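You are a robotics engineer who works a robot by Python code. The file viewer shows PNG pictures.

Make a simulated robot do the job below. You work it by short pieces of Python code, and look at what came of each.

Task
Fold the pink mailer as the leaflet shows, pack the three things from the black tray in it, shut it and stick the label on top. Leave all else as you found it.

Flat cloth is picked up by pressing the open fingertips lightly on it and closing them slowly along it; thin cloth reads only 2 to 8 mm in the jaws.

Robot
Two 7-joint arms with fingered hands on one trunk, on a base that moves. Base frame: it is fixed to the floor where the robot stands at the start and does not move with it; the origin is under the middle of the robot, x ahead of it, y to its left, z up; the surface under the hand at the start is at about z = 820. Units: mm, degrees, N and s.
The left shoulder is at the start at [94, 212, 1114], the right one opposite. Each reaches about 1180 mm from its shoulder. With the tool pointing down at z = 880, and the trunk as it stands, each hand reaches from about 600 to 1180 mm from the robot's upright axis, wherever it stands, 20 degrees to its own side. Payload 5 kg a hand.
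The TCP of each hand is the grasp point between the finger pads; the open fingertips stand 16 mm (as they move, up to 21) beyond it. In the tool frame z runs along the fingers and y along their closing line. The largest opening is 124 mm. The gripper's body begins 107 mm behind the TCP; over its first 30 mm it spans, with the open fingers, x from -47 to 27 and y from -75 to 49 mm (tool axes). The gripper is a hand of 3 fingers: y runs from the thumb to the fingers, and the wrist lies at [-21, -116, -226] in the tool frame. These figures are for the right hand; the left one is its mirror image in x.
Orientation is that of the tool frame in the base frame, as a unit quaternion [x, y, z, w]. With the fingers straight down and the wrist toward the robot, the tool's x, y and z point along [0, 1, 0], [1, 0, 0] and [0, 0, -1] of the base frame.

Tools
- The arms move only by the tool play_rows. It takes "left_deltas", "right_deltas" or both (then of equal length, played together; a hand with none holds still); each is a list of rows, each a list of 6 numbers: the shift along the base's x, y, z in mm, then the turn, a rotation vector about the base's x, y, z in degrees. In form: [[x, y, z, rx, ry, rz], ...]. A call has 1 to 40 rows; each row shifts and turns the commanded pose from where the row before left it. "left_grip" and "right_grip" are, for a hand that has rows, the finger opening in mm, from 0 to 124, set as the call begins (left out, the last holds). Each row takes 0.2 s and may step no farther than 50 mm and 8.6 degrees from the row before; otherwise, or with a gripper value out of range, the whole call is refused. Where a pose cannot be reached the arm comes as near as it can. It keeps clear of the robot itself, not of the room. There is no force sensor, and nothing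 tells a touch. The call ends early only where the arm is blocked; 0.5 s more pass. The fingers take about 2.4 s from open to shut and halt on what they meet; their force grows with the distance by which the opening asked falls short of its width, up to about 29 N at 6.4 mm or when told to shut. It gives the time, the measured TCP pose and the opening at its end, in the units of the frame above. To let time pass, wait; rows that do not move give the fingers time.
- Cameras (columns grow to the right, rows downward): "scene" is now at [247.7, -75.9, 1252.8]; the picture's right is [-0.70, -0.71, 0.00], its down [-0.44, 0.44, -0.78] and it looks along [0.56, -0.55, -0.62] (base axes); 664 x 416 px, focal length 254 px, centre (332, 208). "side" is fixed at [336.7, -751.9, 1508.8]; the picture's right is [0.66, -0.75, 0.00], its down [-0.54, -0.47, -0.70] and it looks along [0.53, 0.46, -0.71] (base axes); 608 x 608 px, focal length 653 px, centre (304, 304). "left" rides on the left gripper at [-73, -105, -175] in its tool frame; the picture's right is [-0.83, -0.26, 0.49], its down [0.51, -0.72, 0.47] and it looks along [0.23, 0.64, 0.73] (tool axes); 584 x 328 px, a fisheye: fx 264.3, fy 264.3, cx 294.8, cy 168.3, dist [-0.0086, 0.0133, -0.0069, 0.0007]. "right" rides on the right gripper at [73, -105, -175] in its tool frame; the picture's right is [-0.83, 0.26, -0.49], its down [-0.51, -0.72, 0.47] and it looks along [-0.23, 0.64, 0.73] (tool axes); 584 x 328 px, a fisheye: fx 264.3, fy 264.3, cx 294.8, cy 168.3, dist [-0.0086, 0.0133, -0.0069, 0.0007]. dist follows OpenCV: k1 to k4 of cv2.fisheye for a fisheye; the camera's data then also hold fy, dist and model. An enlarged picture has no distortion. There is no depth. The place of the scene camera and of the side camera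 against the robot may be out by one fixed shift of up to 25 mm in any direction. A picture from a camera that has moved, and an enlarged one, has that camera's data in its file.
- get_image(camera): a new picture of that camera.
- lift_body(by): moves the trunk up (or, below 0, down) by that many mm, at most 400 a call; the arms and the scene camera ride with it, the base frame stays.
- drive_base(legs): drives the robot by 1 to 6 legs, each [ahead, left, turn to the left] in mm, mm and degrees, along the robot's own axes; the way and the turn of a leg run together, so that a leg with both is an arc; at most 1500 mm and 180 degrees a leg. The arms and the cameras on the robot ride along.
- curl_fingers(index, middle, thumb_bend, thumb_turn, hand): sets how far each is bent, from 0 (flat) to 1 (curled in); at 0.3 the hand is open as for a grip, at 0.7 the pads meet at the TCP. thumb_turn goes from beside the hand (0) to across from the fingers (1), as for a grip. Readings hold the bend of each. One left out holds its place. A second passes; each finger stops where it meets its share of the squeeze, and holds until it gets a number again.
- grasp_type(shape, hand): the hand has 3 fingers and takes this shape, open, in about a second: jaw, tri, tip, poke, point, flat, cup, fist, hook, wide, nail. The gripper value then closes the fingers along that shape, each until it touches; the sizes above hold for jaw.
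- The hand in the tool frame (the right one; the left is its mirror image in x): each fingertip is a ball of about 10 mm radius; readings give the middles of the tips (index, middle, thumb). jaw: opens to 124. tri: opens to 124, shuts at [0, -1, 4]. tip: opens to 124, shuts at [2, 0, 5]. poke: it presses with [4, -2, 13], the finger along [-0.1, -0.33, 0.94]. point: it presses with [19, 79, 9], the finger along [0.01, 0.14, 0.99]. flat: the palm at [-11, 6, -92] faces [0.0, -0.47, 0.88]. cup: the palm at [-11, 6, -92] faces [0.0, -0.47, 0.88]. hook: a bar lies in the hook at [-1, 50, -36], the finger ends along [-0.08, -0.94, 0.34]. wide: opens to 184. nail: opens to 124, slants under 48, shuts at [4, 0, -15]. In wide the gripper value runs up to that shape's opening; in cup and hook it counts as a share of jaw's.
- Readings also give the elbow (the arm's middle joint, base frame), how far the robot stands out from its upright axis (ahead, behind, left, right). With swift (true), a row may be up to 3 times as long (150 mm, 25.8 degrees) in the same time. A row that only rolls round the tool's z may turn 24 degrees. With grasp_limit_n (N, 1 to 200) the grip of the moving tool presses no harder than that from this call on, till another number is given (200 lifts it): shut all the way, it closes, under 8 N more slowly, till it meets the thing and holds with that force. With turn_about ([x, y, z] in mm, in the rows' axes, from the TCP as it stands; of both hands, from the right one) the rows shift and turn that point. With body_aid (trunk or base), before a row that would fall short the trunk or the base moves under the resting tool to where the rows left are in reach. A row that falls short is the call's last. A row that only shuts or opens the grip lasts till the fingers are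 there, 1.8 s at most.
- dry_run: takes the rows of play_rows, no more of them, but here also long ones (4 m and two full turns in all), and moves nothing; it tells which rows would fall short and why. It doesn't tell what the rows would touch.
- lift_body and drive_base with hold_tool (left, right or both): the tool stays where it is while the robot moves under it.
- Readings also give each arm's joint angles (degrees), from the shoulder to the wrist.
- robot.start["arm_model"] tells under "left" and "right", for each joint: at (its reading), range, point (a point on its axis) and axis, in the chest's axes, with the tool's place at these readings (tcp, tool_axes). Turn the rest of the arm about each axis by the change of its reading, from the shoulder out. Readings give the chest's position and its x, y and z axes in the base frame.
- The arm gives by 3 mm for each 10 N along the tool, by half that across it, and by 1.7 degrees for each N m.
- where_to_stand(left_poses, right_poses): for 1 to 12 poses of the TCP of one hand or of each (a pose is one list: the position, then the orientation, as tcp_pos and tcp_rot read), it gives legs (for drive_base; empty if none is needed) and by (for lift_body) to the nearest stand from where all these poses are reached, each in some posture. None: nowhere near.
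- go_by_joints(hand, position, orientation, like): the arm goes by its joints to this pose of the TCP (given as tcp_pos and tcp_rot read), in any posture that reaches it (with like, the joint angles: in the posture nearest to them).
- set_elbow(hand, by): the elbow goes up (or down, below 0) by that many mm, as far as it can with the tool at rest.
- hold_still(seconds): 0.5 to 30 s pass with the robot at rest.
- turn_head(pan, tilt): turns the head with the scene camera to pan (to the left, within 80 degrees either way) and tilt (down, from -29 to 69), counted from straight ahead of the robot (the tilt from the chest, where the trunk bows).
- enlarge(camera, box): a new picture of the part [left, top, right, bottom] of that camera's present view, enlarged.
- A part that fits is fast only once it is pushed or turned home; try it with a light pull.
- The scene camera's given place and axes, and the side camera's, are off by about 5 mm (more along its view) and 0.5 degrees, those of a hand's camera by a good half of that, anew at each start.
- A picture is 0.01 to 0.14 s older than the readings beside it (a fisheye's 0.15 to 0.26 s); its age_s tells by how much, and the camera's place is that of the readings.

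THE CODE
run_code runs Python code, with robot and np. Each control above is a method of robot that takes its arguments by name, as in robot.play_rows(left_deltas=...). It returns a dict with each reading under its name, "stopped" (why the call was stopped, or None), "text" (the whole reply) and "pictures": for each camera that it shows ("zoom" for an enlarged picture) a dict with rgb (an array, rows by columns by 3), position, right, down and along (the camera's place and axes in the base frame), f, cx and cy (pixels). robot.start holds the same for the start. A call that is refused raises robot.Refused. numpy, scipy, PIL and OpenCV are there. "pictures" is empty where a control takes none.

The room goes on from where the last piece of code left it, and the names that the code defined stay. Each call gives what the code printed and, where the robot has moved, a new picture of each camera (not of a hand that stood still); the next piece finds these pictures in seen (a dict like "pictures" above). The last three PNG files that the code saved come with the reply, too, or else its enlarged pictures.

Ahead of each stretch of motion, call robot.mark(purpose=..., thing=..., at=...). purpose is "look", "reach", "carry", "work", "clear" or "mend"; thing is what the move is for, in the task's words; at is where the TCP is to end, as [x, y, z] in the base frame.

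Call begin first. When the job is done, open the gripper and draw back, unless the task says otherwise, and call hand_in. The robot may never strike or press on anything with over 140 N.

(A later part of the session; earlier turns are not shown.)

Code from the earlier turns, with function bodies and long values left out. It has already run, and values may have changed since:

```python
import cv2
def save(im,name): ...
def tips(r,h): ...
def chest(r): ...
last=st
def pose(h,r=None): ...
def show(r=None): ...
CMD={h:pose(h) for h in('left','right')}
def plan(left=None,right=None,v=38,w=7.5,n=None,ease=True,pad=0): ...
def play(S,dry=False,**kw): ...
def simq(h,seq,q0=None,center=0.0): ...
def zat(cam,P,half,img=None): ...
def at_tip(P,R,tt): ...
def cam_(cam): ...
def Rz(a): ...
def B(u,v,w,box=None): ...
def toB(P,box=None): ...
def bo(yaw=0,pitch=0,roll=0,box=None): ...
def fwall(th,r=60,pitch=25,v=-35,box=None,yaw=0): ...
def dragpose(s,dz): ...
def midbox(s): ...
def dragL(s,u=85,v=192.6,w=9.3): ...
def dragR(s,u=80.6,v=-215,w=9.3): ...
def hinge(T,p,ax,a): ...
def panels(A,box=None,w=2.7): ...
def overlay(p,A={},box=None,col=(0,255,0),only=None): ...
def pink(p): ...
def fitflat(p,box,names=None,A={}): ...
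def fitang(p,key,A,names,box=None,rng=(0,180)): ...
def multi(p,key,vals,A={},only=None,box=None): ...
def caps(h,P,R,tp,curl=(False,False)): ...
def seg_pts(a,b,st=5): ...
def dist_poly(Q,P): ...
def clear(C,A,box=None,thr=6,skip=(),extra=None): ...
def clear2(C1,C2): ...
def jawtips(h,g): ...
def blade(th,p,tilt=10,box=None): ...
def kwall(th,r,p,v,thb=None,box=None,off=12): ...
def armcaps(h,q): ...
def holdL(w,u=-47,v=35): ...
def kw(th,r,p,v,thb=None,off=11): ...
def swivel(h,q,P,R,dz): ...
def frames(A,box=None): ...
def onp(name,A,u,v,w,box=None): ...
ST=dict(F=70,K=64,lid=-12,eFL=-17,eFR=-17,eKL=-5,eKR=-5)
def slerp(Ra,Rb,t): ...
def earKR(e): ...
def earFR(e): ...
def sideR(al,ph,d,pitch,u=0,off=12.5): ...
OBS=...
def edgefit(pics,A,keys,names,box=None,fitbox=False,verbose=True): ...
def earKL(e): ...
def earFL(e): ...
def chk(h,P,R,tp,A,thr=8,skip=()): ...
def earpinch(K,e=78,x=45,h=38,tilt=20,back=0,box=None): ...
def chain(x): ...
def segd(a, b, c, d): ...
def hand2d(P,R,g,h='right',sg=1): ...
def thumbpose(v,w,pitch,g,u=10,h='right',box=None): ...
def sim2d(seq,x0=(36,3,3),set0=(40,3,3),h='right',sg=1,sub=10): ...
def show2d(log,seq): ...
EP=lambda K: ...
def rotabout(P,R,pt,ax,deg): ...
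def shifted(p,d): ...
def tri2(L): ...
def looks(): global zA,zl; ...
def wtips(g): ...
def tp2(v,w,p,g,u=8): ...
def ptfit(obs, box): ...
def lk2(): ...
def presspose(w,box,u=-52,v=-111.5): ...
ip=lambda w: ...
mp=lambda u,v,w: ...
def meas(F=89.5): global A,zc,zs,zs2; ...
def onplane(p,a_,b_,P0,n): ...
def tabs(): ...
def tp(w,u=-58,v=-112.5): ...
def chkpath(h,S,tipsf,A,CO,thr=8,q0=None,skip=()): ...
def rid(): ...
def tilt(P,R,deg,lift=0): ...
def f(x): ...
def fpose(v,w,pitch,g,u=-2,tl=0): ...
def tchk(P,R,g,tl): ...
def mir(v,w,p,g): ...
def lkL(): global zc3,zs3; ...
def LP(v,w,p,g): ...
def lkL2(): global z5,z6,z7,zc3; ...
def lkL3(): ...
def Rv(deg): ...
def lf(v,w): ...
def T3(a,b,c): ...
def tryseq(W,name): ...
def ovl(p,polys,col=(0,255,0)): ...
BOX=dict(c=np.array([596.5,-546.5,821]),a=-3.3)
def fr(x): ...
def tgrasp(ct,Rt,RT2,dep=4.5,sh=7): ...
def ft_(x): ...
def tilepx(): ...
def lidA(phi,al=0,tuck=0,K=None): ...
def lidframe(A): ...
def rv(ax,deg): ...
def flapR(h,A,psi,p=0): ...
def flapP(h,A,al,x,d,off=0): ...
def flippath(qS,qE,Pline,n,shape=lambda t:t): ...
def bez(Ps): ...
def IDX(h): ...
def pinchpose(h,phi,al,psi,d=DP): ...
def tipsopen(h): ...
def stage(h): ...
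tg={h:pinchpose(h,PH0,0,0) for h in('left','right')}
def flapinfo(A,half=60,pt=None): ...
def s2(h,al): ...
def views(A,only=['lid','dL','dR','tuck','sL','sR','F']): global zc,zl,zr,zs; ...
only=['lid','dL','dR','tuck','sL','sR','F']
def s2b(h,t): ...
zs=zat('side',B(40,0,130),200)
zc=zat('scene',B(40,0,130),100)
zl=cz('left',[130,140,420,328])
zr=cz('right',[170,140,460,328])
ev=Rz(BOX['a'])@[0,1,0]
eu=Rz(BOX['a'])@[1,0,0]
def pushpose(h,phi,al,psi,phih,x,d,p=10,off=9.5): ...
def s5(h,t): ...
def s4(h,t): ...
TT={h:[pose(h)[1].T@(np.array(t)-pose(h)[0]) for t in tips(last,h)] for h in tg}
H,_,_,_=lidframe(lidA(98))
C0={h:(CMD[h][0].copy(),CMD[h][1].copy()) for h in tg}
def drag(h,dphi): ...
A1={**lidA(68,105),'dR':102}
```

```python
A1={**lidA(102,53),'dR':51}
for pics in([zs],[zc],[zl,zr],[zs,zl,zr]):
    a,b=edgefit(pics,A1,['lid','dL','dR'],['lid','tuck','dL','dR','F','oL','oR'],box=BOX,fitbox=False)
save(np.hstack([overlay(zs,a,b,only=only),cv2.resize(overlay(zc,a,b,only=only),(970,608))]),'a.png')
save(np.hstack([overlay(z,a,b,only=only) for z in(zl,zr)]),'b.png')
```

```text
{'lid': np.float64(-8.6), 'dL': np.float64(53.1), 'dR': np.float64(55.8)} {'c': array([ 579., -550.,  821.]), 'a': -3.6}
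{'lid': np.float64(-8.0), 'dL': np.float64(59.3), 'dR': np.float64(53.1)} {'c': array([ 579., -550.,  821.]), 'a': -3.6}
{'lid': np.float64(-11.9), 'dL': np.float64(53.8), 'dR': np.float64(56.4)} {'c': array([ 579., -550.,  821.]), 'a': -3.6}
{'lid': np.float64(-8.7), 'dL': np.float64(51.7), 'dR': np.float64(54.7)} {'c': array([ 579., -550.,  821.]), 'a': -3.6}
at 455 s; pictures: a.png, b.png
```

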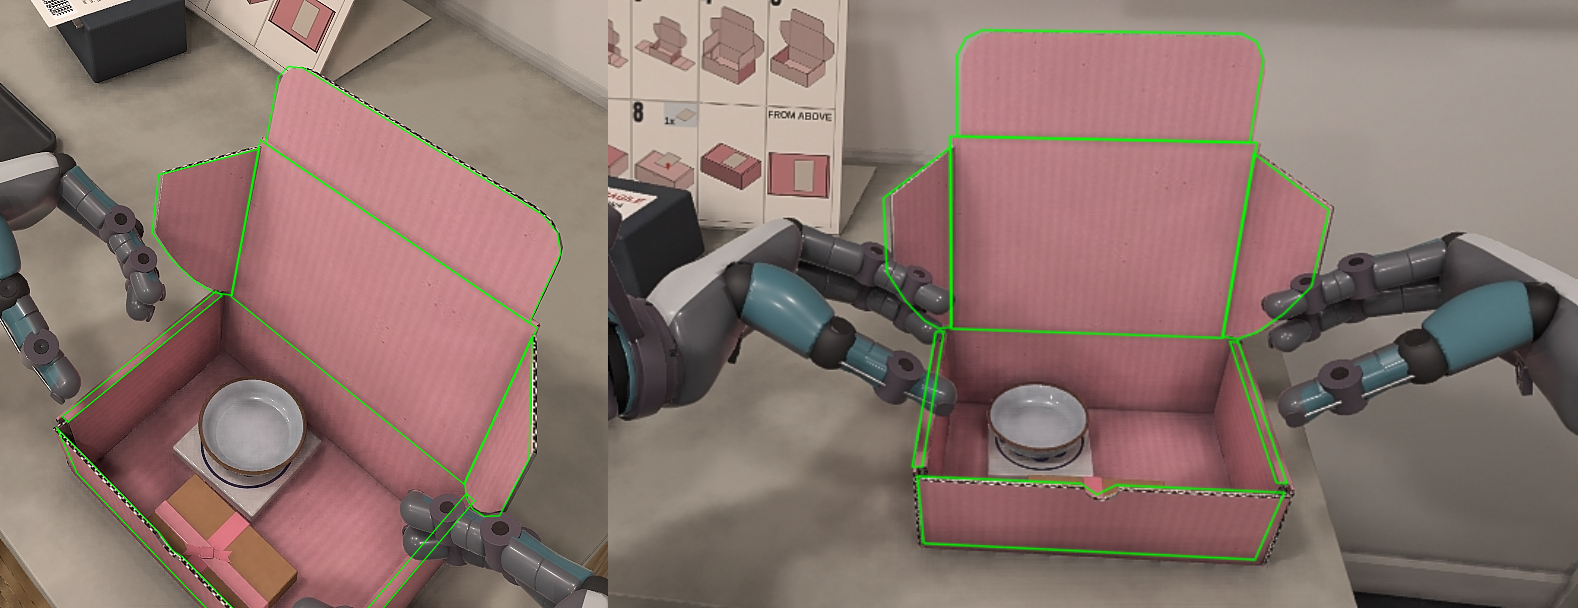

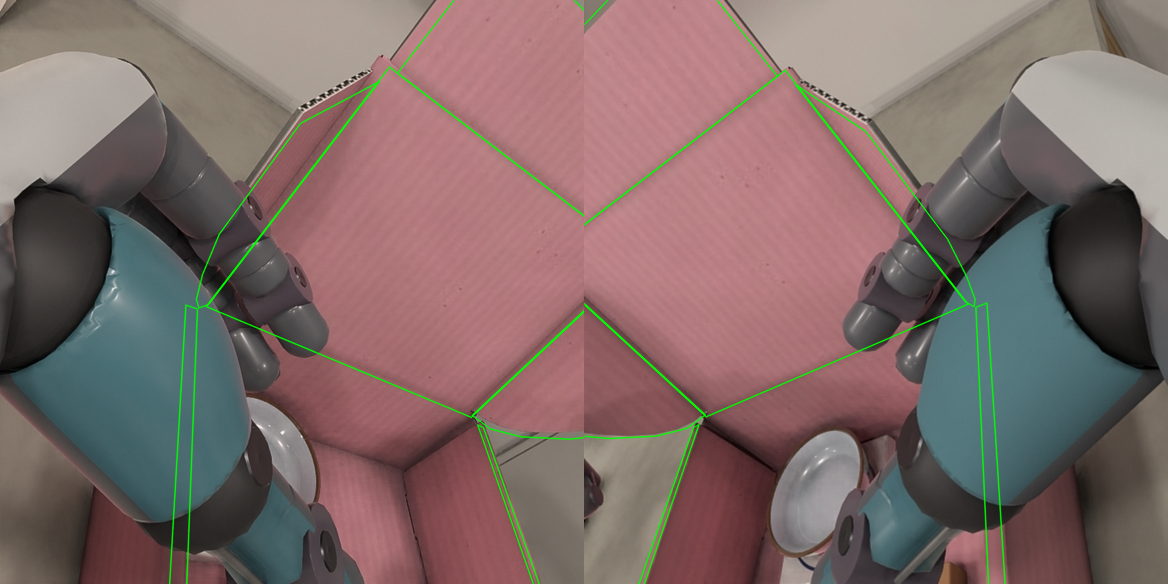

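```python
PH0=102.5;ST['lid']=180-PH0-ST['K']
GC_=54;TJ={h:np.array(jawtips(h,GC_),float) for h in tg}
def lidpt(h,phi,x,n,v):
    H,ex,ev_,en=lidframe(lidA(phi));return H+x*ex+n*en+(1 if h=='left' else -1)*v*ev_
def corner(h,phi,x,n,v,psi=-44,p=6): return at_tip(lidpt(h,phi,x,n,v),flapR(h,lidA(phi),psi,p),TJ[h][2])
def viaidx(h,x,n,v,psi,p,t): return at_tip(lidpt(h,PH0,x,n,v),flapR(h,lidA(PH0),psi,p),t)
def tolid(h,phi,P):
    H,ex,ev_,en=lidframe(lidA(phi));d=P-H;return np.array([d@ex,d@en,d@ev_*(1 if h=='left' else -1)])
WA={};WB={};WC={};WD={}
for h in tg:
    print(h,[tolid(h,PH0,np.array(t)).round() for t in tips(last,h)])
    WA[h]=[viaidx(h,72,86,150,4,17,TT[h][0]),viaidx(h,85,74,176,-6,14,TT[h][0])]
    WB[h]=[viaidx(h,98,30,175,-20,10,TJ[h][0]),viaidx(h,106,-14,148,-36,7,TJ[h][0]),corner(h,PH0,102,25,161)]
    WC[h]=[corner(h,PH0,102,31,145),corner(h,PH0-1,102,38,131),corner(h,PH0-2,102,41,116)]
    WD[h]=[corner(h,ph,102,41,116) for ph in (95,85,75,65,55,45,42)]
cp,cR=chest(last)
for h in tg:
    S=plan(**{h:WA[h]+WB[h]+WC[h]+WD[h]},v=30,w=7,ease=False)[h]
    for i,((P,R),(q,e,m,el)) in enumerate(zip(S,simq(h,S,center=0.02))):
        H,ex,ev_,en=lidframe(lidA(PH0));d=P+R@TJ[h][2]-H;ph=PH0
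        if i>=len(S)-9: ph=np.degrees(np.arctan2(d[2],-(d@eu)))+np.degrees(np.arctan2(41,102))
        A=lidA(ph,54 if i<len(S)-11 else 95)
        print(i,toB(P).round(),round(ph),q.round(),round(e,1),round(m),el.round(),clear(caps(h,P,R,TJ[h])+armcaps(h,q),A,thr=9,extra=OBS),clear(caps(h,P,R,TT[h]),A,thr=9) if i<6 else '')
```

```text
left [array([ 58.,  87., 111.]), array([ 37.,  88., 119.]), array([ 28., 163., 103.])]
right [array([ 62.,  88., 112.]), array([ 40.,  87., 120.]), array([ 32., 165., 105.])]
0 [ -3. 135. 154.] 102 [108.  65. -80. 126.  51. -22. 116.] 0.0 18 [ 209.  161. 1053.] {'index2-dL': -5, 'index3-dL': -5, 'indextip-dL': -6, 'middle2-dL': 6, 'middle3-dL': 7, 'middletip-dL': 3} {}
1 [ -0. 156. 162.] 102 [118.  67. -90. 122.  81. -18.  93.] 0.0 22 [ 204.  168. 1090.] {'indextip-dL': -3} {}
2 [  9. 174. 168.] 102 [113.  66. -84. 116. 117. -20.  56.] 0.0 28 [ 203.  167. 1072.] {'indextip-dL': 8} {}
3 [ 20. 186. 173.] 102 [103.  64. -72. 109. 132. -29.  39.] 0.0 32 [ 211.  158. 1036.] {} {}
4 [ 30. 190. 176.] 102 [ 97.  60. -64. 103. 139. -38.  31.] 0.0 25 [ 228.  141. 1006.] {} {}
5 [ 44. 192. 178.] 102 [ 94.  55. -59.  96. 142. -48.  26.] 0.0 22 [251. 117. 979.] {} {}
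6 [ 65. 184. 177.] 102 [ 93.  48. -55.  87. 143. -58.  23.] 0.0 21 [286.  79. 955.] {} 
7 [ 85. 176. 176.] 102 [ 94.  41. -52.  77. 143. -68.  21.] 0.0 21 [320.  35. 937.] {} 
8 [ 99. 153. 175.] 102 [ 94.  34. -50.  70. 142. -75.  20.] 0.0 22 [350. -11. 928.] {} 
9 [103. 126. 176.] 102 [ 94.  30. -48.  67. 140. -78.  21.] 0.0 24 [365. -42. 920.] {} 
10 [ 90. 101. 179.] 102 [ 92.  29. -46.  71. 137. -76.  22.] 0.0 27 [362. -49. 907.] {'indextip-lid': -1, 'middletip-lid': 1, 'thumbtip-dL': 7} 
11 [ 79.  92. 179.] 96 [ 91.  29. -43.  74. 134. -75.  20.] 0.0 30 [357. -51. 897.] {'indextip-lid': 0, 'middletip-lid': 2, 'thumbtip-dL': -1} 
12 [ 67.  92. 178.] 89 [ 89.  29. -41.  77. 131. -75.  16.] 0.0 33 [351. -48. 888.] {'indextip-lid': 0, 'middletip-lid': 2, 'thumbtip-dL': -1} 
13 [ 55.  92. 176.] 82 [ 88.  29. -38.  80. 128. -75.  11.] 0.0 36 [344. -46. 879.] {'indextip-lid': 0, 'middletip-lid': 2, 'thumbtip-dL': -1} 
14 [ 44.  92. 173.] 76 [ 86.  29. -36.  83. 126. -74.   7.] 0.0 38 [336. -44. 870.] {'indextip-lid': 0, 'middletip-lid': 2, 'thumbtip-dL': -1} 
15 [ 33.  92. 168.] 69 [ 84.  29. -34.  86. 123. -74.   3.] 0.0 41 [328. -41. 860.] {'indextip-lid': 0, 'middletip-lid': 2, 'thumbtip-dL': -1} 
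16 [ 22.  92. 162.] 62 [ 82.  29. -32.  88. 121. -73.  -2.] 0.0 42 [319. -39. 851.] {'indextip-lid': 0, 'middletip-lid': 1, 'thumbtip-dL': -1} 
17 [ 13.  92. 154.] 55 [ 80.  30. -31.  91. 119. -73.  -7.] 0.0 42 [310. -37. 841.] {'indextip-lid': 0, 'middletip-lid': 1, 'thumbtip-dL': -1} 
18 [  4.  92. 146.] 49 [ 79.  30. -29.  94. 117. -72. -12.] 0.0 43 [300. -36. 831.] {'indextip-lid': 0, 'middletip-lid': 1, 'thumbtip-dL': -1} 
19 [ -4.  92. 137.] 42 [ 77.  30. -28.  96. 116. -72. -17.] 0.0 43 [290. -34. 821.] {'indextip-lid': 0, 'middletip-lid': 1, 'thumbtip-dL': -1} 
0 [  -1. -137.  156.] 102 [ 75.  81. -46. 126.  79. -19.  86.] 0.0 18 [   67. -1150.  1056.] {'index2-dR': -3, 'index3-dR': -3, 'indextip-dR': -7, 'middle2-dR': 7, 'middle3-dR': 8, 'middletip-dR': 2} {}
1 [  -0. -156.  162.] 102 [ 76.  82. -46. 122. 106. -23.  64.] 0.0 22 [   65. -1151.  1062.] {'indextip-dR': -3} {}
2 [  10. -174.  168.] 102 [ 72.  79. -40. 115. 127. -30.  42.] 0.0 29 [   73. -1147.  1045.] {'indextip-dR': 9} {}
3 [  20. -186.  173.] 102 [ 70.  75. -36. 108. 136. -39.  33.] 0.0 28 [   91. -1138.  1016.] {} {}
4 [  30. -190.  176.] 102 [ 70.  69. -32. 102. 139. -49.  29.] 0.0 25 [  117. -1122.   981.] {} {}
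5 [  44. -192.  178.] 102 [ 72.  63. -30.  95. 139. -59.  27.] 0.0 25 [  150. -1099.   948.] {} {}
6 [  65. -184.  177.] 102 [ 76.  56. -30.  87. 138. -68.  26.] 0.0 26 [  196. -1065.   921.] {} 
7 [  85. -176.  176.] 102 [ 80.  49. -30.  78. 137. -78.  24.] 0.0 27 [  241. -1028.   906.] {} 
8 [  99. -153.  175.] 102 [ 84.  43. -30.  71. 136. -84.  24.] 0.0 28 [ 279. -991.  899.] {} 
9 [ 103. -126.  176.] 102 [ 85.  39. -30.  69. 135. -87.  24.] 0.0 28 [ 299. -967.  893.] {} 
10 [  90. -101.  179.] 102 [ 83.  38. -28.  74. 133. -84.  25.] 0.0 31 [ 294. -962.  881.] {'indextip-lid': -1, 'middletip-lid': 1, 'thumbtip-dR': 7} 
11 [ 79. -92. 179.] 96 [ 82.  38. -26.  77. 131. -83.  22.] 0.0 32 [ 290. -960.  873.] {'indextip-lid': 0, 'middletip-lid': 2, 'thumbtip-dR': -1} 
12 [ 67. -92. 178.] 89 [ 80.  38. -24.  79. 129. -83.  18.] 0.0 32 [ 283. -961.  865.] {'indextip-lid': 0, 'middletip-lid': 2, 'thumbtip-dR': -1} 
13 [ 55. -92. 176.] 82 [ 78.  38. -22.  82. 127. -83.  13.] 0.0 32 [ 275. -962.  858.] {'indextip-lid': 0, 'middletip-lid': 2, 'thumbtip-dR': -1} 
14 [ 44. -92. 173.] 76 [ 77.  38. -20.  85. 125. -82.   8.] 0.0 33 [ 267. -963.  850.] {'indextip-lid': 0, 'middletip-lid': 2, 'thumbtip-dR': -1} 
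15 [ 33. -92. 168.] 69 [ 75.  38. -18.  88. 124. -82.   4.] 0.0 33 [ 258. -965.  842.] {'indextip-lid': 0, 'middletip-lid': 2, 'thumbtip-dR': -1} 
16 [ 22. -92. 162.] 62 [ 73.  38. -16.  90. 122. -81.  -2.] 0.0 34 [ 249. -965.  834.] {'indextip-lid': 0, 'middletip-lid': 1, 'thumbtip-dR': -1} 
17 [ 13. -92. 154.] 55 [ 71.  38. -14.  93. 121. -81.  -7.] 0.0 34 [ 239. -966.  826.] {'indextip-lid': 0, 'middletip-lid': 1, 'thumbtip-dR': -1} 
18 [  4. -92. 146.] 49 [ 69.  37. -12.  95. 119. -80. -12.] 0.0 35 [ 229. -966.  817.] {'indextip-lid': 0, 'middletip-lid': 1, 'thumbtip-dR': -1} 
19 [ -4. -92. 137.] 42 [ 67.  37. -10.  98. 118. -80. -18.] 0.0 35 [ 218. -965.  808.] {'indextip-lid': 0, 'middletip-lid': 1, 'thumbtip-dR': -1}
at 455 s; pictures: none, as the robot has not moved
```

```python
S=plan(left=WA['left']+WB['left'],right=WA['right']+WB['right'],v=30,w=7,ease=True)
N=len(S['left']);k=5
for i in range(N):
    print(i,[ (tolid(h,PH0,S[h][i][0]).round(),clear(caps(h,*S[h][i],TT[h] if i<k else TJ[h]),lidA(PH0,54),thr=9)) for h in tg])
full={h:S[h]+WC[h]+WD[h] for h in tg}
r=play(full,dry=True)
if 'every row is in reach' in r['text']:
    robot.mark(purpose='mend',thing='dust flaps and lid of the mailer',at=S['right'][-1][0].tolist())
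    r=play({h:S[h][:k] for h in tg})
    r=play({h:S[h][k:] for h in tg},left_grip=GC_,right_grip=GC_,grasp_limit_n=200);show()
    A1=lidA(PH0,54);flapinfo(A1);views(A1)
```

```text
0 [(array([ 54.,  98., 123.]), {}), (array([ 56.,  96., 126.]), {})]
1 [(array([ 60.,  97., 139.]), {}), (array([ 61.,  96., 141.]), {})]
2 [(array([ 67.,  96., 157.]), {}), (array([ 67.,  96., 158.]), {})]
3 [(array([ 74.,  88., 173.]), {}), (array([ 74.,  88., 174.]), {})]
4 [(array([ 81.,  80., 185.]), {}), (array([ 81.,  80., 186.]), {})]
5 [(array([ 86.,  72., 189.]), {}), (array([ 86.,  72., 190.]), {})]
6 [(array([ 91.,  63., 193.]), {}), (array([ 91.,  63., 193.]), {})]
7 [(array([ 94.,  45., 187.]), {}), (array([ 94.,  45., 187.]), {})]
8 [(array([ 97.,  26., 180.]), {}), (array([ 97.,  26., 180.]), {})]
9 [(array([ 99.,   9., 168.]), {}), (array([ 99.,   9., 168.]), {})]
10 [(array([101.,  -0., 148.]), {}), (array([101.,  -0., 148.]), {})]
11 [(array([102.,  -5., 137.]), {}), (array([102.,  -5., 137.]), {})]
every row is in reach
left fingertips at the last pose, as now bent (base frame): [[576.0, -467.0, 965.0], [593.0, -465.0, 950.0], [556.0, -407.0, 915.0]]
right fingertips at the last pose, as now bent (base frame): [[565.0, -629.0, 966.0], [583.0, -634.0, 951.0], [538.0, -688.0, 915.0]]
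left at [ 609.9 -365.4  995.7] err [0.7 0.9 2.1] rot err 0.5 grip 67.4
right at [ 585.2 -735.6  994.7] err [-1.   0.9  1.4] rot err 0.6 grip 67.6
left at [ 693.  -418.5  995.7] err [-1.2  1.  -0.5] rot err 0.5 grip 53.0
right at [ 676.  -692.5  996.6] err [-0.9  1.4  0.4] rot err 0.4 grip 53.2
left [ 693.  -418.5  995.7] grip 53.0 wide [0.53, 0.53, 0.53, 1.0] q [ 95.  30. -49.  65. 142. -79.  19.] elb [368. -36. 926.] 
   tips [[714.5, -450.0, 999.9], [710.3, -447.9, 976.6], [665.6, -392.8, 1001.3]]
right [ 676.  -692.5  996.6] grip 53.2 jaw [0.53, 0.53, 0.54, 1.0] q [ 88.  42. -38.  68. 142. -84.  20.] elb [ 295. -989.  917.] 
   tips [[701.4, -665.6, 999.1], [697.3, -665.9, 975.0], [644.3, -714.1, 1002.2]]
t 460.2 base [-106.4, -467.9, 0.0] chest [-32.6, -469.1, 1126.4]
left [array([110.8, -20.3, -16.3]), array([ 87.1, -19.9, -18.3]), array([100.8,  53.1, -29.7])]
right [array([110.1, -21.1, -16.2]), array([ 85.7, -21.8, -17.3]), array([101.5,  52.6, -26.9])]
at 460 s; pictures: scene, right, left, side, a.png, b.png
```

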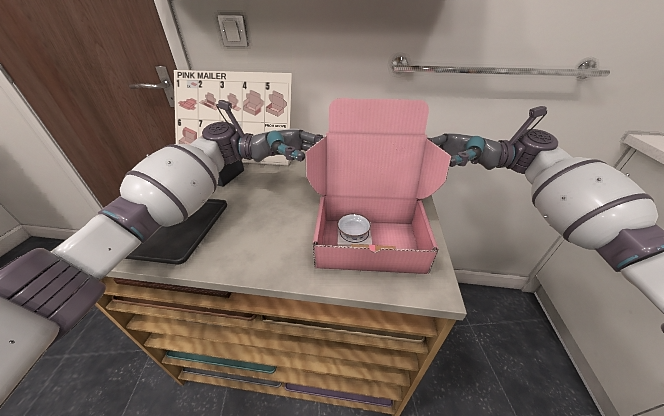

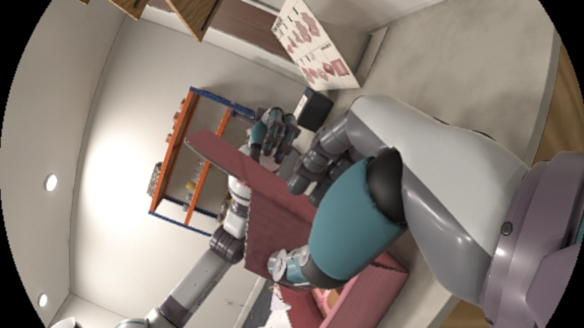

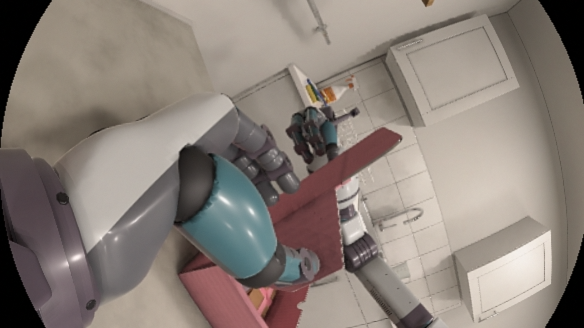

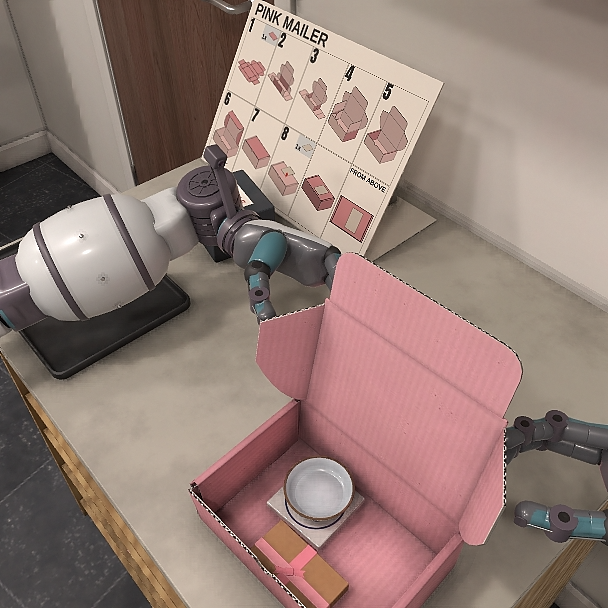

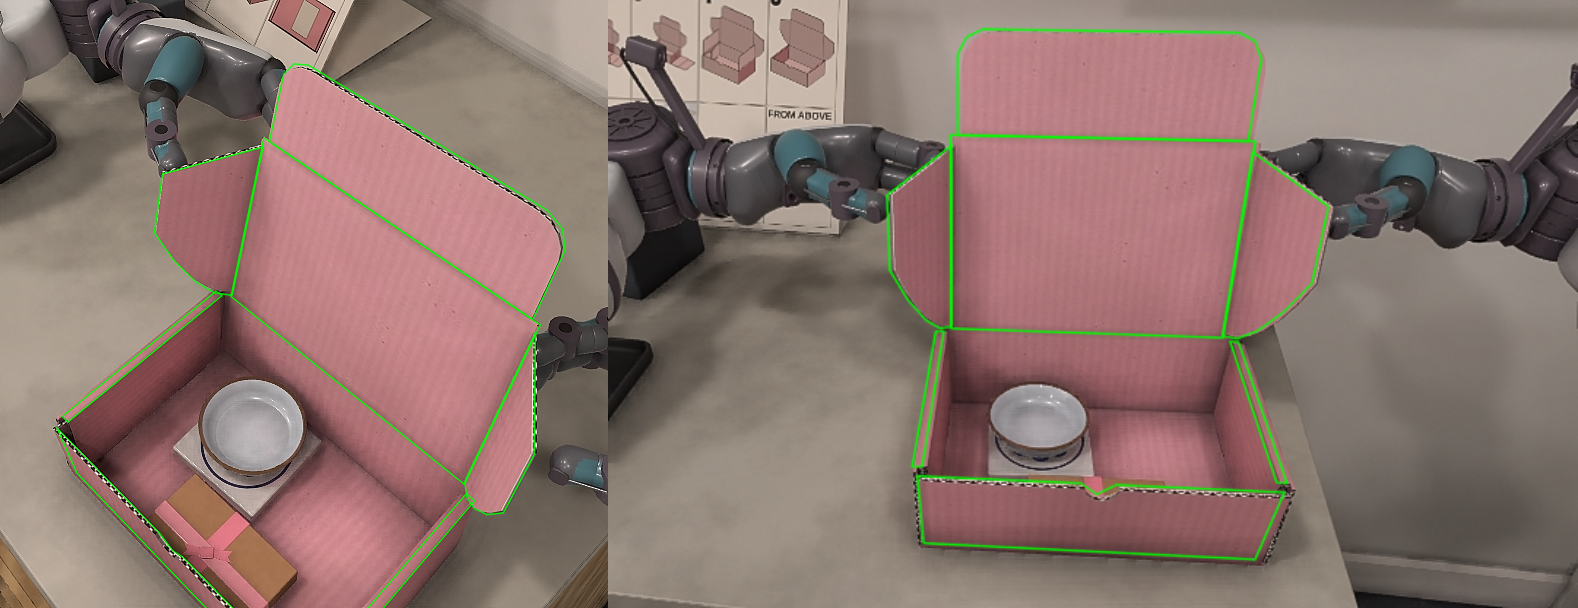

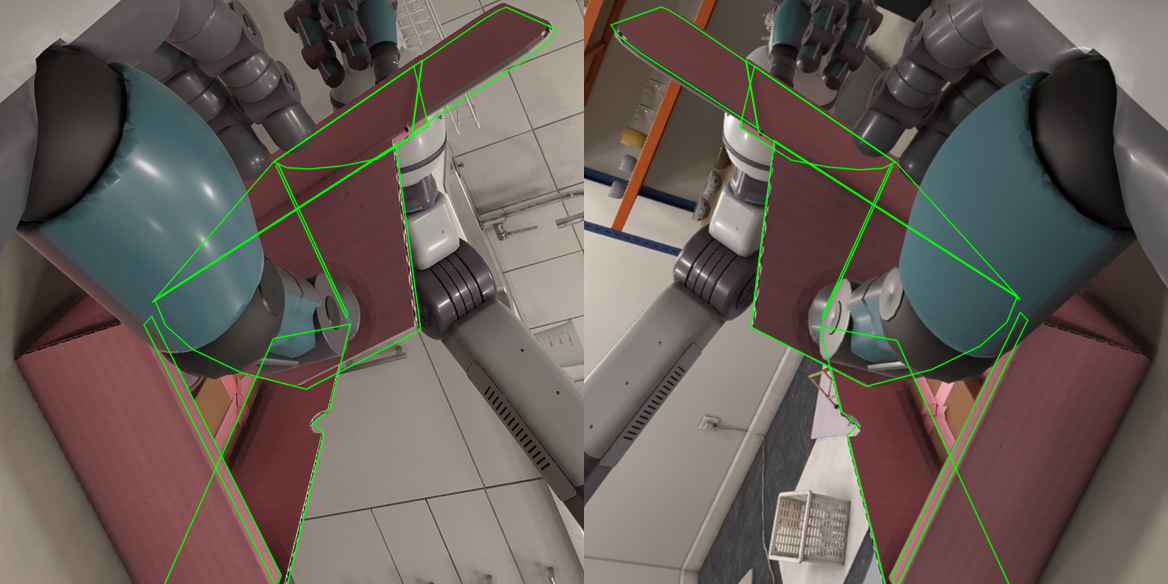

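```python
LG={'left':np.array([0.8,-1.5,-0.5]),'right':np.array([1.0,-0.8,-1.0])}
def cornerL(h,*a,**k): 
    P,R=corner(h,*a,**k);return P+LG[h],R
path=[(PH0,28,153),(PH0,31,145),(PH0-0.5,35,138),(PH0-1,38.5,131),(PH0-2,40.5,124),(PH0-3,41.5,119),(PH0-3.5,42,116)]
S={h:[cornerL(h,ph,102,n,v) for ph,n,v in path] for h in tg}
robot.mark(purpose='work',thing='dust flaps of the mailer',at=S['right'][-1][0].tolist())
r=play(S);show()
A1=lidA(99,95);flapinfo(A1);views(A1)
for h in tg: print([tolid(h,99,np.array(t)).round(1) for t in tips(last,h)])
```

```text
left at [ 669.9 -463.5 1000.3] err [0.6 1.  0.4] rot err 0.4 grip 54.5
right at [ 656.4 -646.3  997.6] err [-1.5  2.  -1.8] rot err 0.6 grip 54.2
left [ 669.9 -463.5 1000.3] grip 54.5 wide [0.53, 0.53, 0.52, 1.0] q [ 94.  30. -49.  72. 139. -74.  19.] elb [363. -41. 913.] 
   tips [[691.1, -495.0, 1005.9], [688.4, -492.9, 982.4], [642.2, -437.8, 1004.1]]
right [ 656.4 -646.3  997.6] grip 54.2 jaw [0.53, 0.53, 0.52, 1.0] q [ 86.  42. -38.  76. 141. -78.  19.] elb [ 287. -988.  905.] 
   tips [[681.7, -619.5, 1001.5], [678.9, -619.7, 977.2], [625.1, -668.0, 1002.1]]
t 462.1 base [-106.5, -467.9, 0.0] chest [-33.2, -469.7, 1126.3]
left [array([111.8,  -7.5,  45.9]), array([88. , -8.6, 44.1]), array([101.8,  39.1, -12.3])]
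right [array([107.1,  -6.7,  44.9]), array([82.7, -7.9, 44.6]), array([ 99.4,  41.3, -11.4])]
[array([111.8, -11.5,  61.9]), array([ 88. , -12.4,  63.9]), array([101.8,  40. , 115.9])]
[array([107.1, -10.6,  62.9]), array([ 82.7, -11.7,  63.3]), array([ 99.4,  42.2, 114.8])]
at 462 s; pictures: scene, right, left, side, a.png, b.png
```

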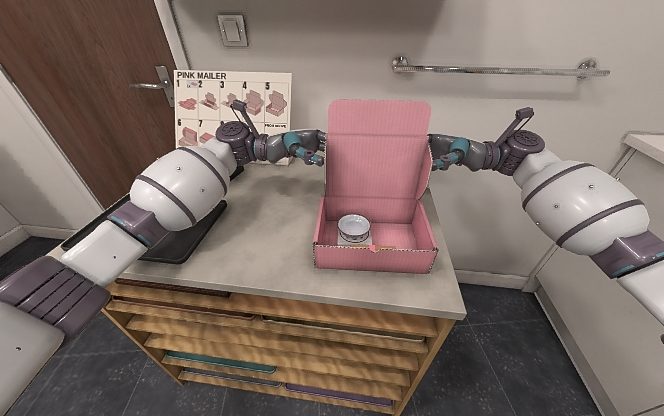

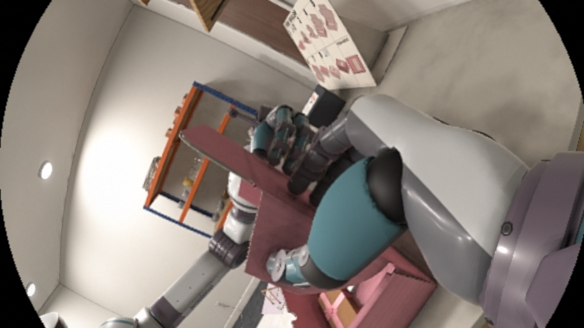

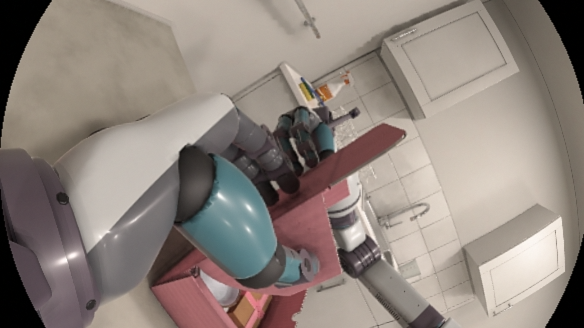

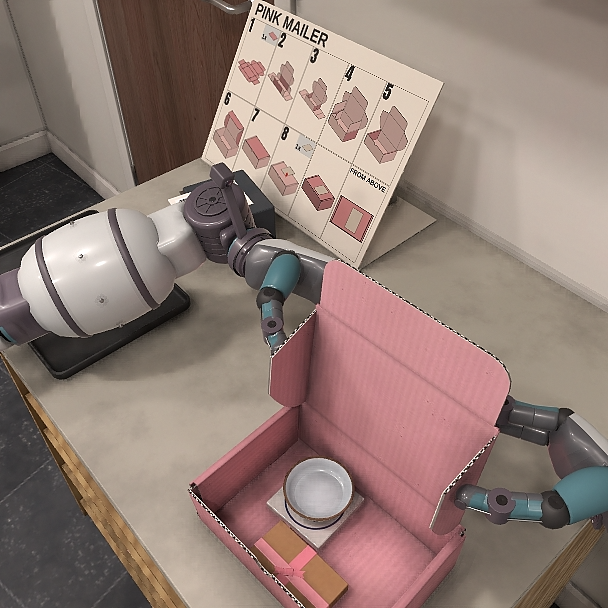

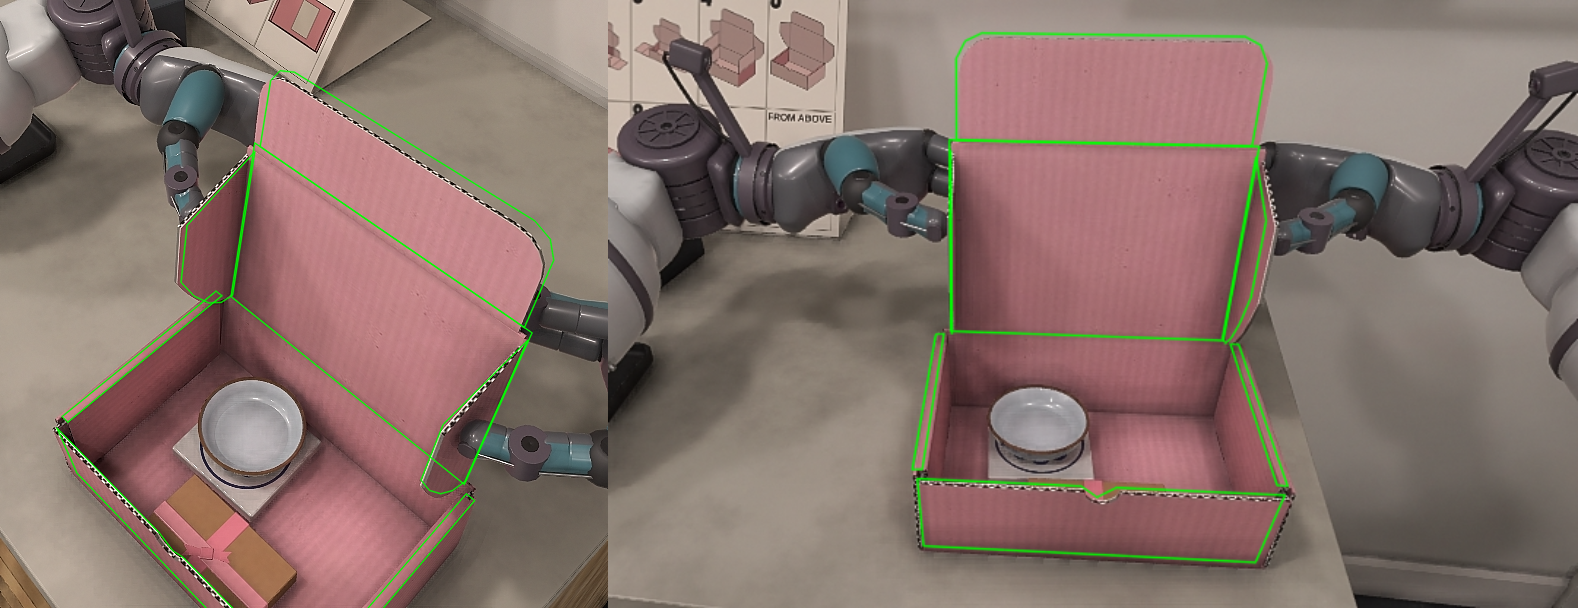

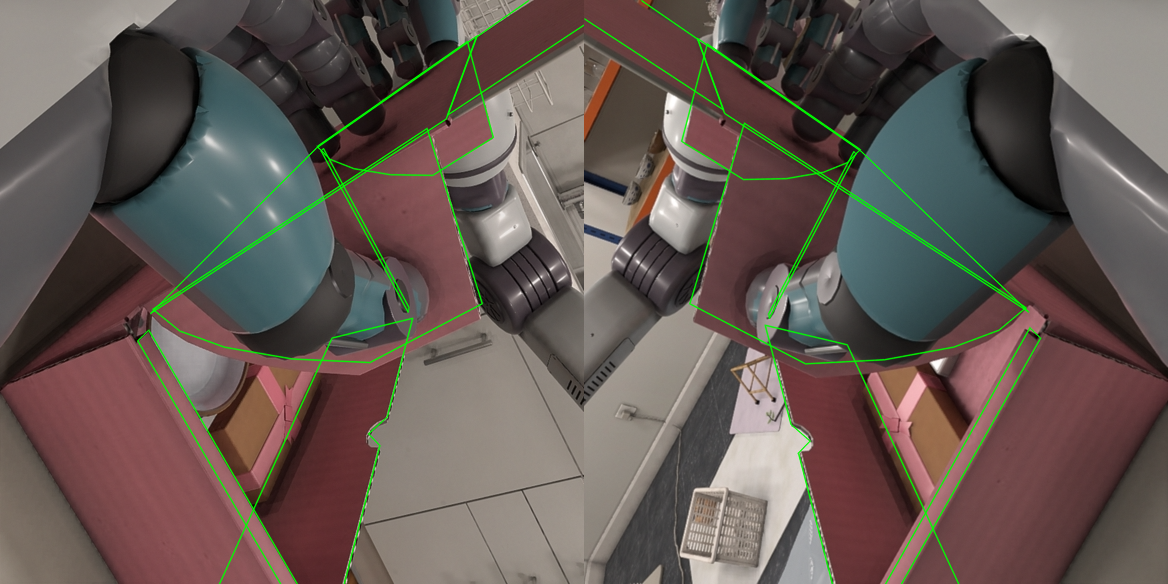

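```python
def sw(h,ph): 
    t=min(1,(99-ph)/14);return cornerL(h,ph,102-2*t,42,116-2.2*t)
robot.mark(purpose='work',thing='lid of the mailer',at=sw('right',44)[0].tolist())
r=play({h:[sw(h,ph) for ph in (97.5,94,89,84,79,74,70,68)] for h in tg});show()
A1=lidA(66,96);flapinfo(A1);views(A1)
```

```text
left at [ 617.5 -460.5  985.4] err [ 1.2  2.9 -0.1] rot err 0.4 grip 53.5
right at [ 604.2 -642.2  985.8] err [-1.   0.6  0.8] rot err 0.4 grip 54.3
left [ 617.5 -460.5  985.4] grip 53.5 wide [0.52, 0.53, 0.53, 1.0] q [ 89.  34. -44.  85. 132. -68.  -3.] elb [331. -10. 895.] 
   tips [[632.4, -492.5, 1001.6], [642.3, -490.3, 980.4], [592.0, -434.9, 973.7]]
right [ 604.2 -642.2  985.8] grip 54.3 jaw [0.52, 0.53, 0.52, 1.0] q [ 79.  46. -31.  88. 135. -73.  -4.] elb [  248. -1014.   891.] 
   tips [[624.0, -614.2, 1001.6], [634.3, -616.1, 979.1], [575.1, -663.1, 973.6]]
t 464.3 base [-106.4, -467.9, 0.0] chest [-33.3, -468.6, 1127.4]
left [array([107.5, -10.2,  47.6]), array([ 84.1, -10.7,  44.9]), array([ 99.7,  35.3, -12.4])]
right [array([107.7,  -9.6,  47.1]), array([ 82.9, -10. ,  45.8]), array([100.8,  37.9, -10.1])]
at 464 s; pictures: scene, right, left, side, a.png, b.png
```

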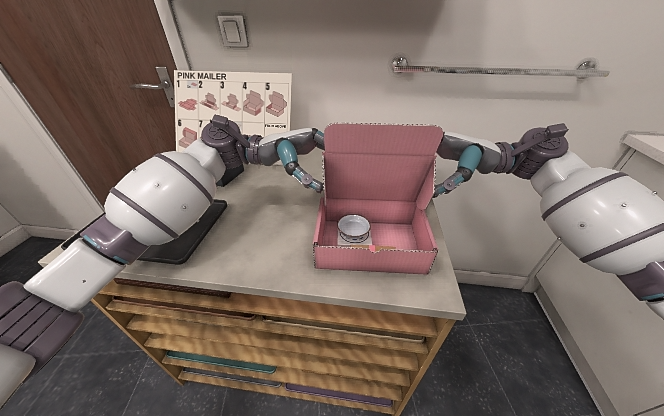

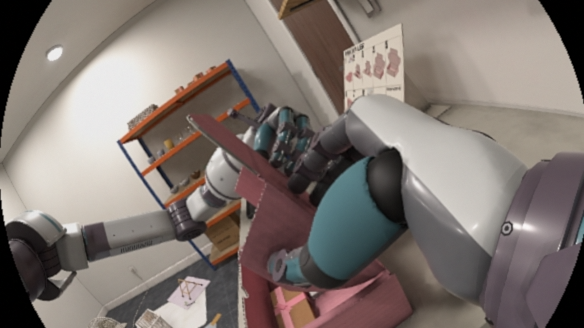

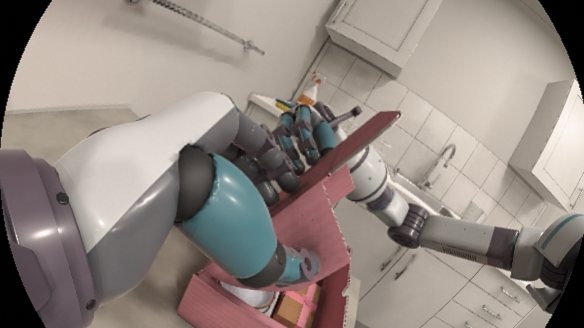

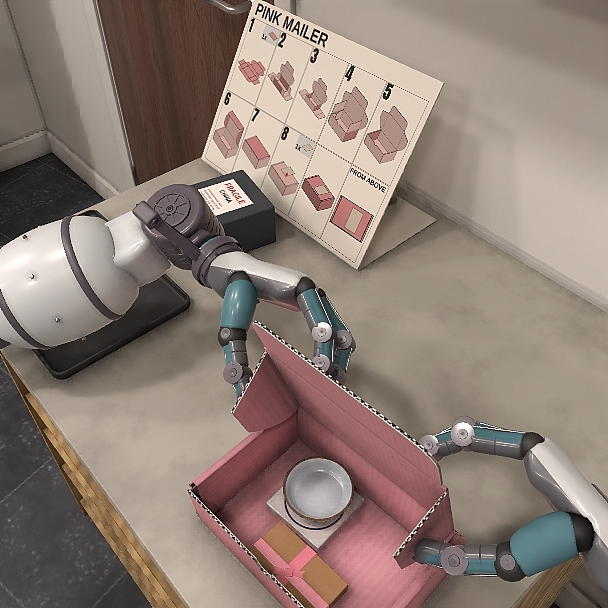

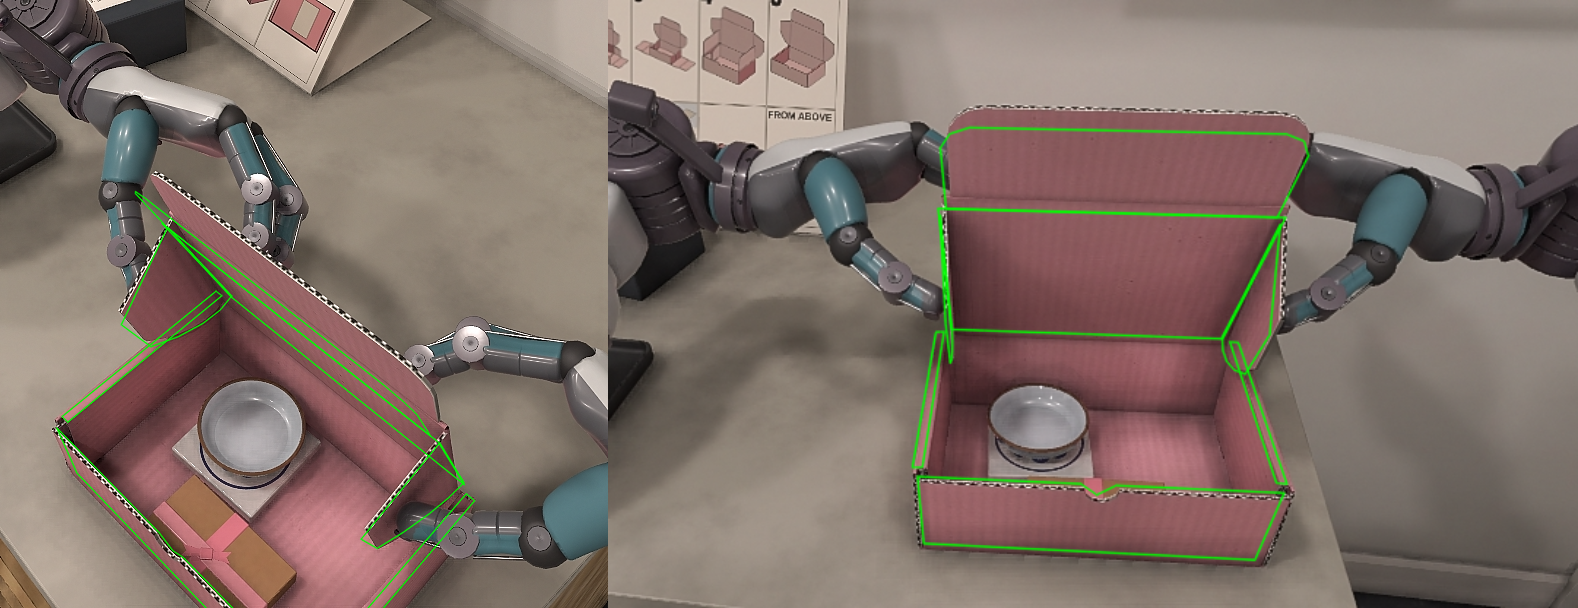

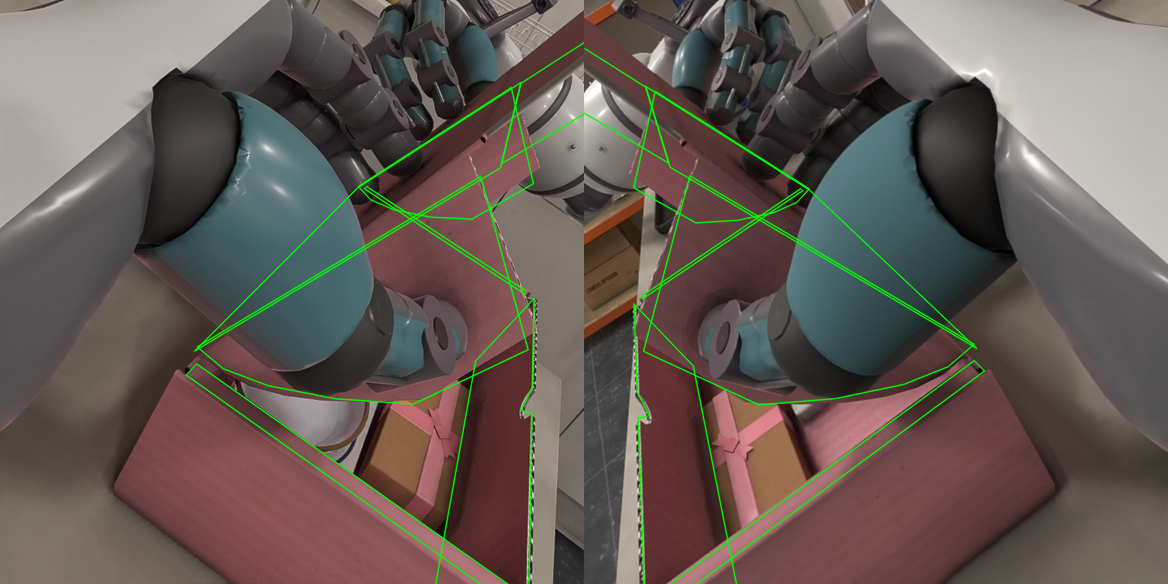

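```python
r=play({h:[sw(h,ph) for ph in (66,62,58,55.5)] for h in tg});show()
A1=lidA(57,96);flapinfo(A1)
zl=zat('left',B(45,110,78),45);zr=zat('right',B(45,-110,78),45)
save(np.hstack([cv2.resize(np.clip(z['rgb']*1.4,0,255).astype(np.uint8),(int(584*z['rgb'].shape[1]/z['rgb'].shape[0]),584)) for z in(zl,zr)]),'b.png')
zs=zat('side',B(40,100,85),60);zc=zat('scene',B(40,0,100),75);save(np.hstack([zs['rgb'],cv2.resize(zc['rgb'],(970,608))]),'a.png')
```

```text
left at [ 597.5 -460.9  973.6] err [-0.8  1.3  0.7] rot err 0.4 grip 54.8
right at [ 585.7 -640.8  973.6] err [-1.5  0.9  1.2] rot err 0.4 grip 53.5
left [ 597.5 -460.9  973.6] grip 54.8 wide [0.53, 0.53, 0.51, 1.0] q [ 86.  36. -42.  91. 129. -66. -12.] elb [314.   4. 886.] 
   tips [[609.2, -491.1, 994.0], [622.8, -490.7, 974.5], [574.9, -435.0, 957.4]]
right [ 585.7 -640.8  973.6] grip 53.5 jaw [0.53, 0.53, 0.53, 1.0] q [ 75.  47. -28.  93. 132. -71. -14.] elb [  226. -1021.   878.] 
   tips [[601.0, -612.5, 993.3], [616.6, -614.8, 973.1], [559.8, -661.9, 955.8]]
t 465.6 base [-106.4, -467.9, 0.0] chest [-33.4, -468.7, 1127.4]
left [array([110. ,  -3.2,  47. ]), array([86.3, -4. , 45.8]), array([ 99.9,  42.6, -11.9])]
right [array([109.7,  -2.3,  46.6]), array([84.3, -4.7, 45.5]), array([ 99. ,  44.3, -10.5])]
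at 466 s; pictures: scene, right, left, side, b.png, a.png
```

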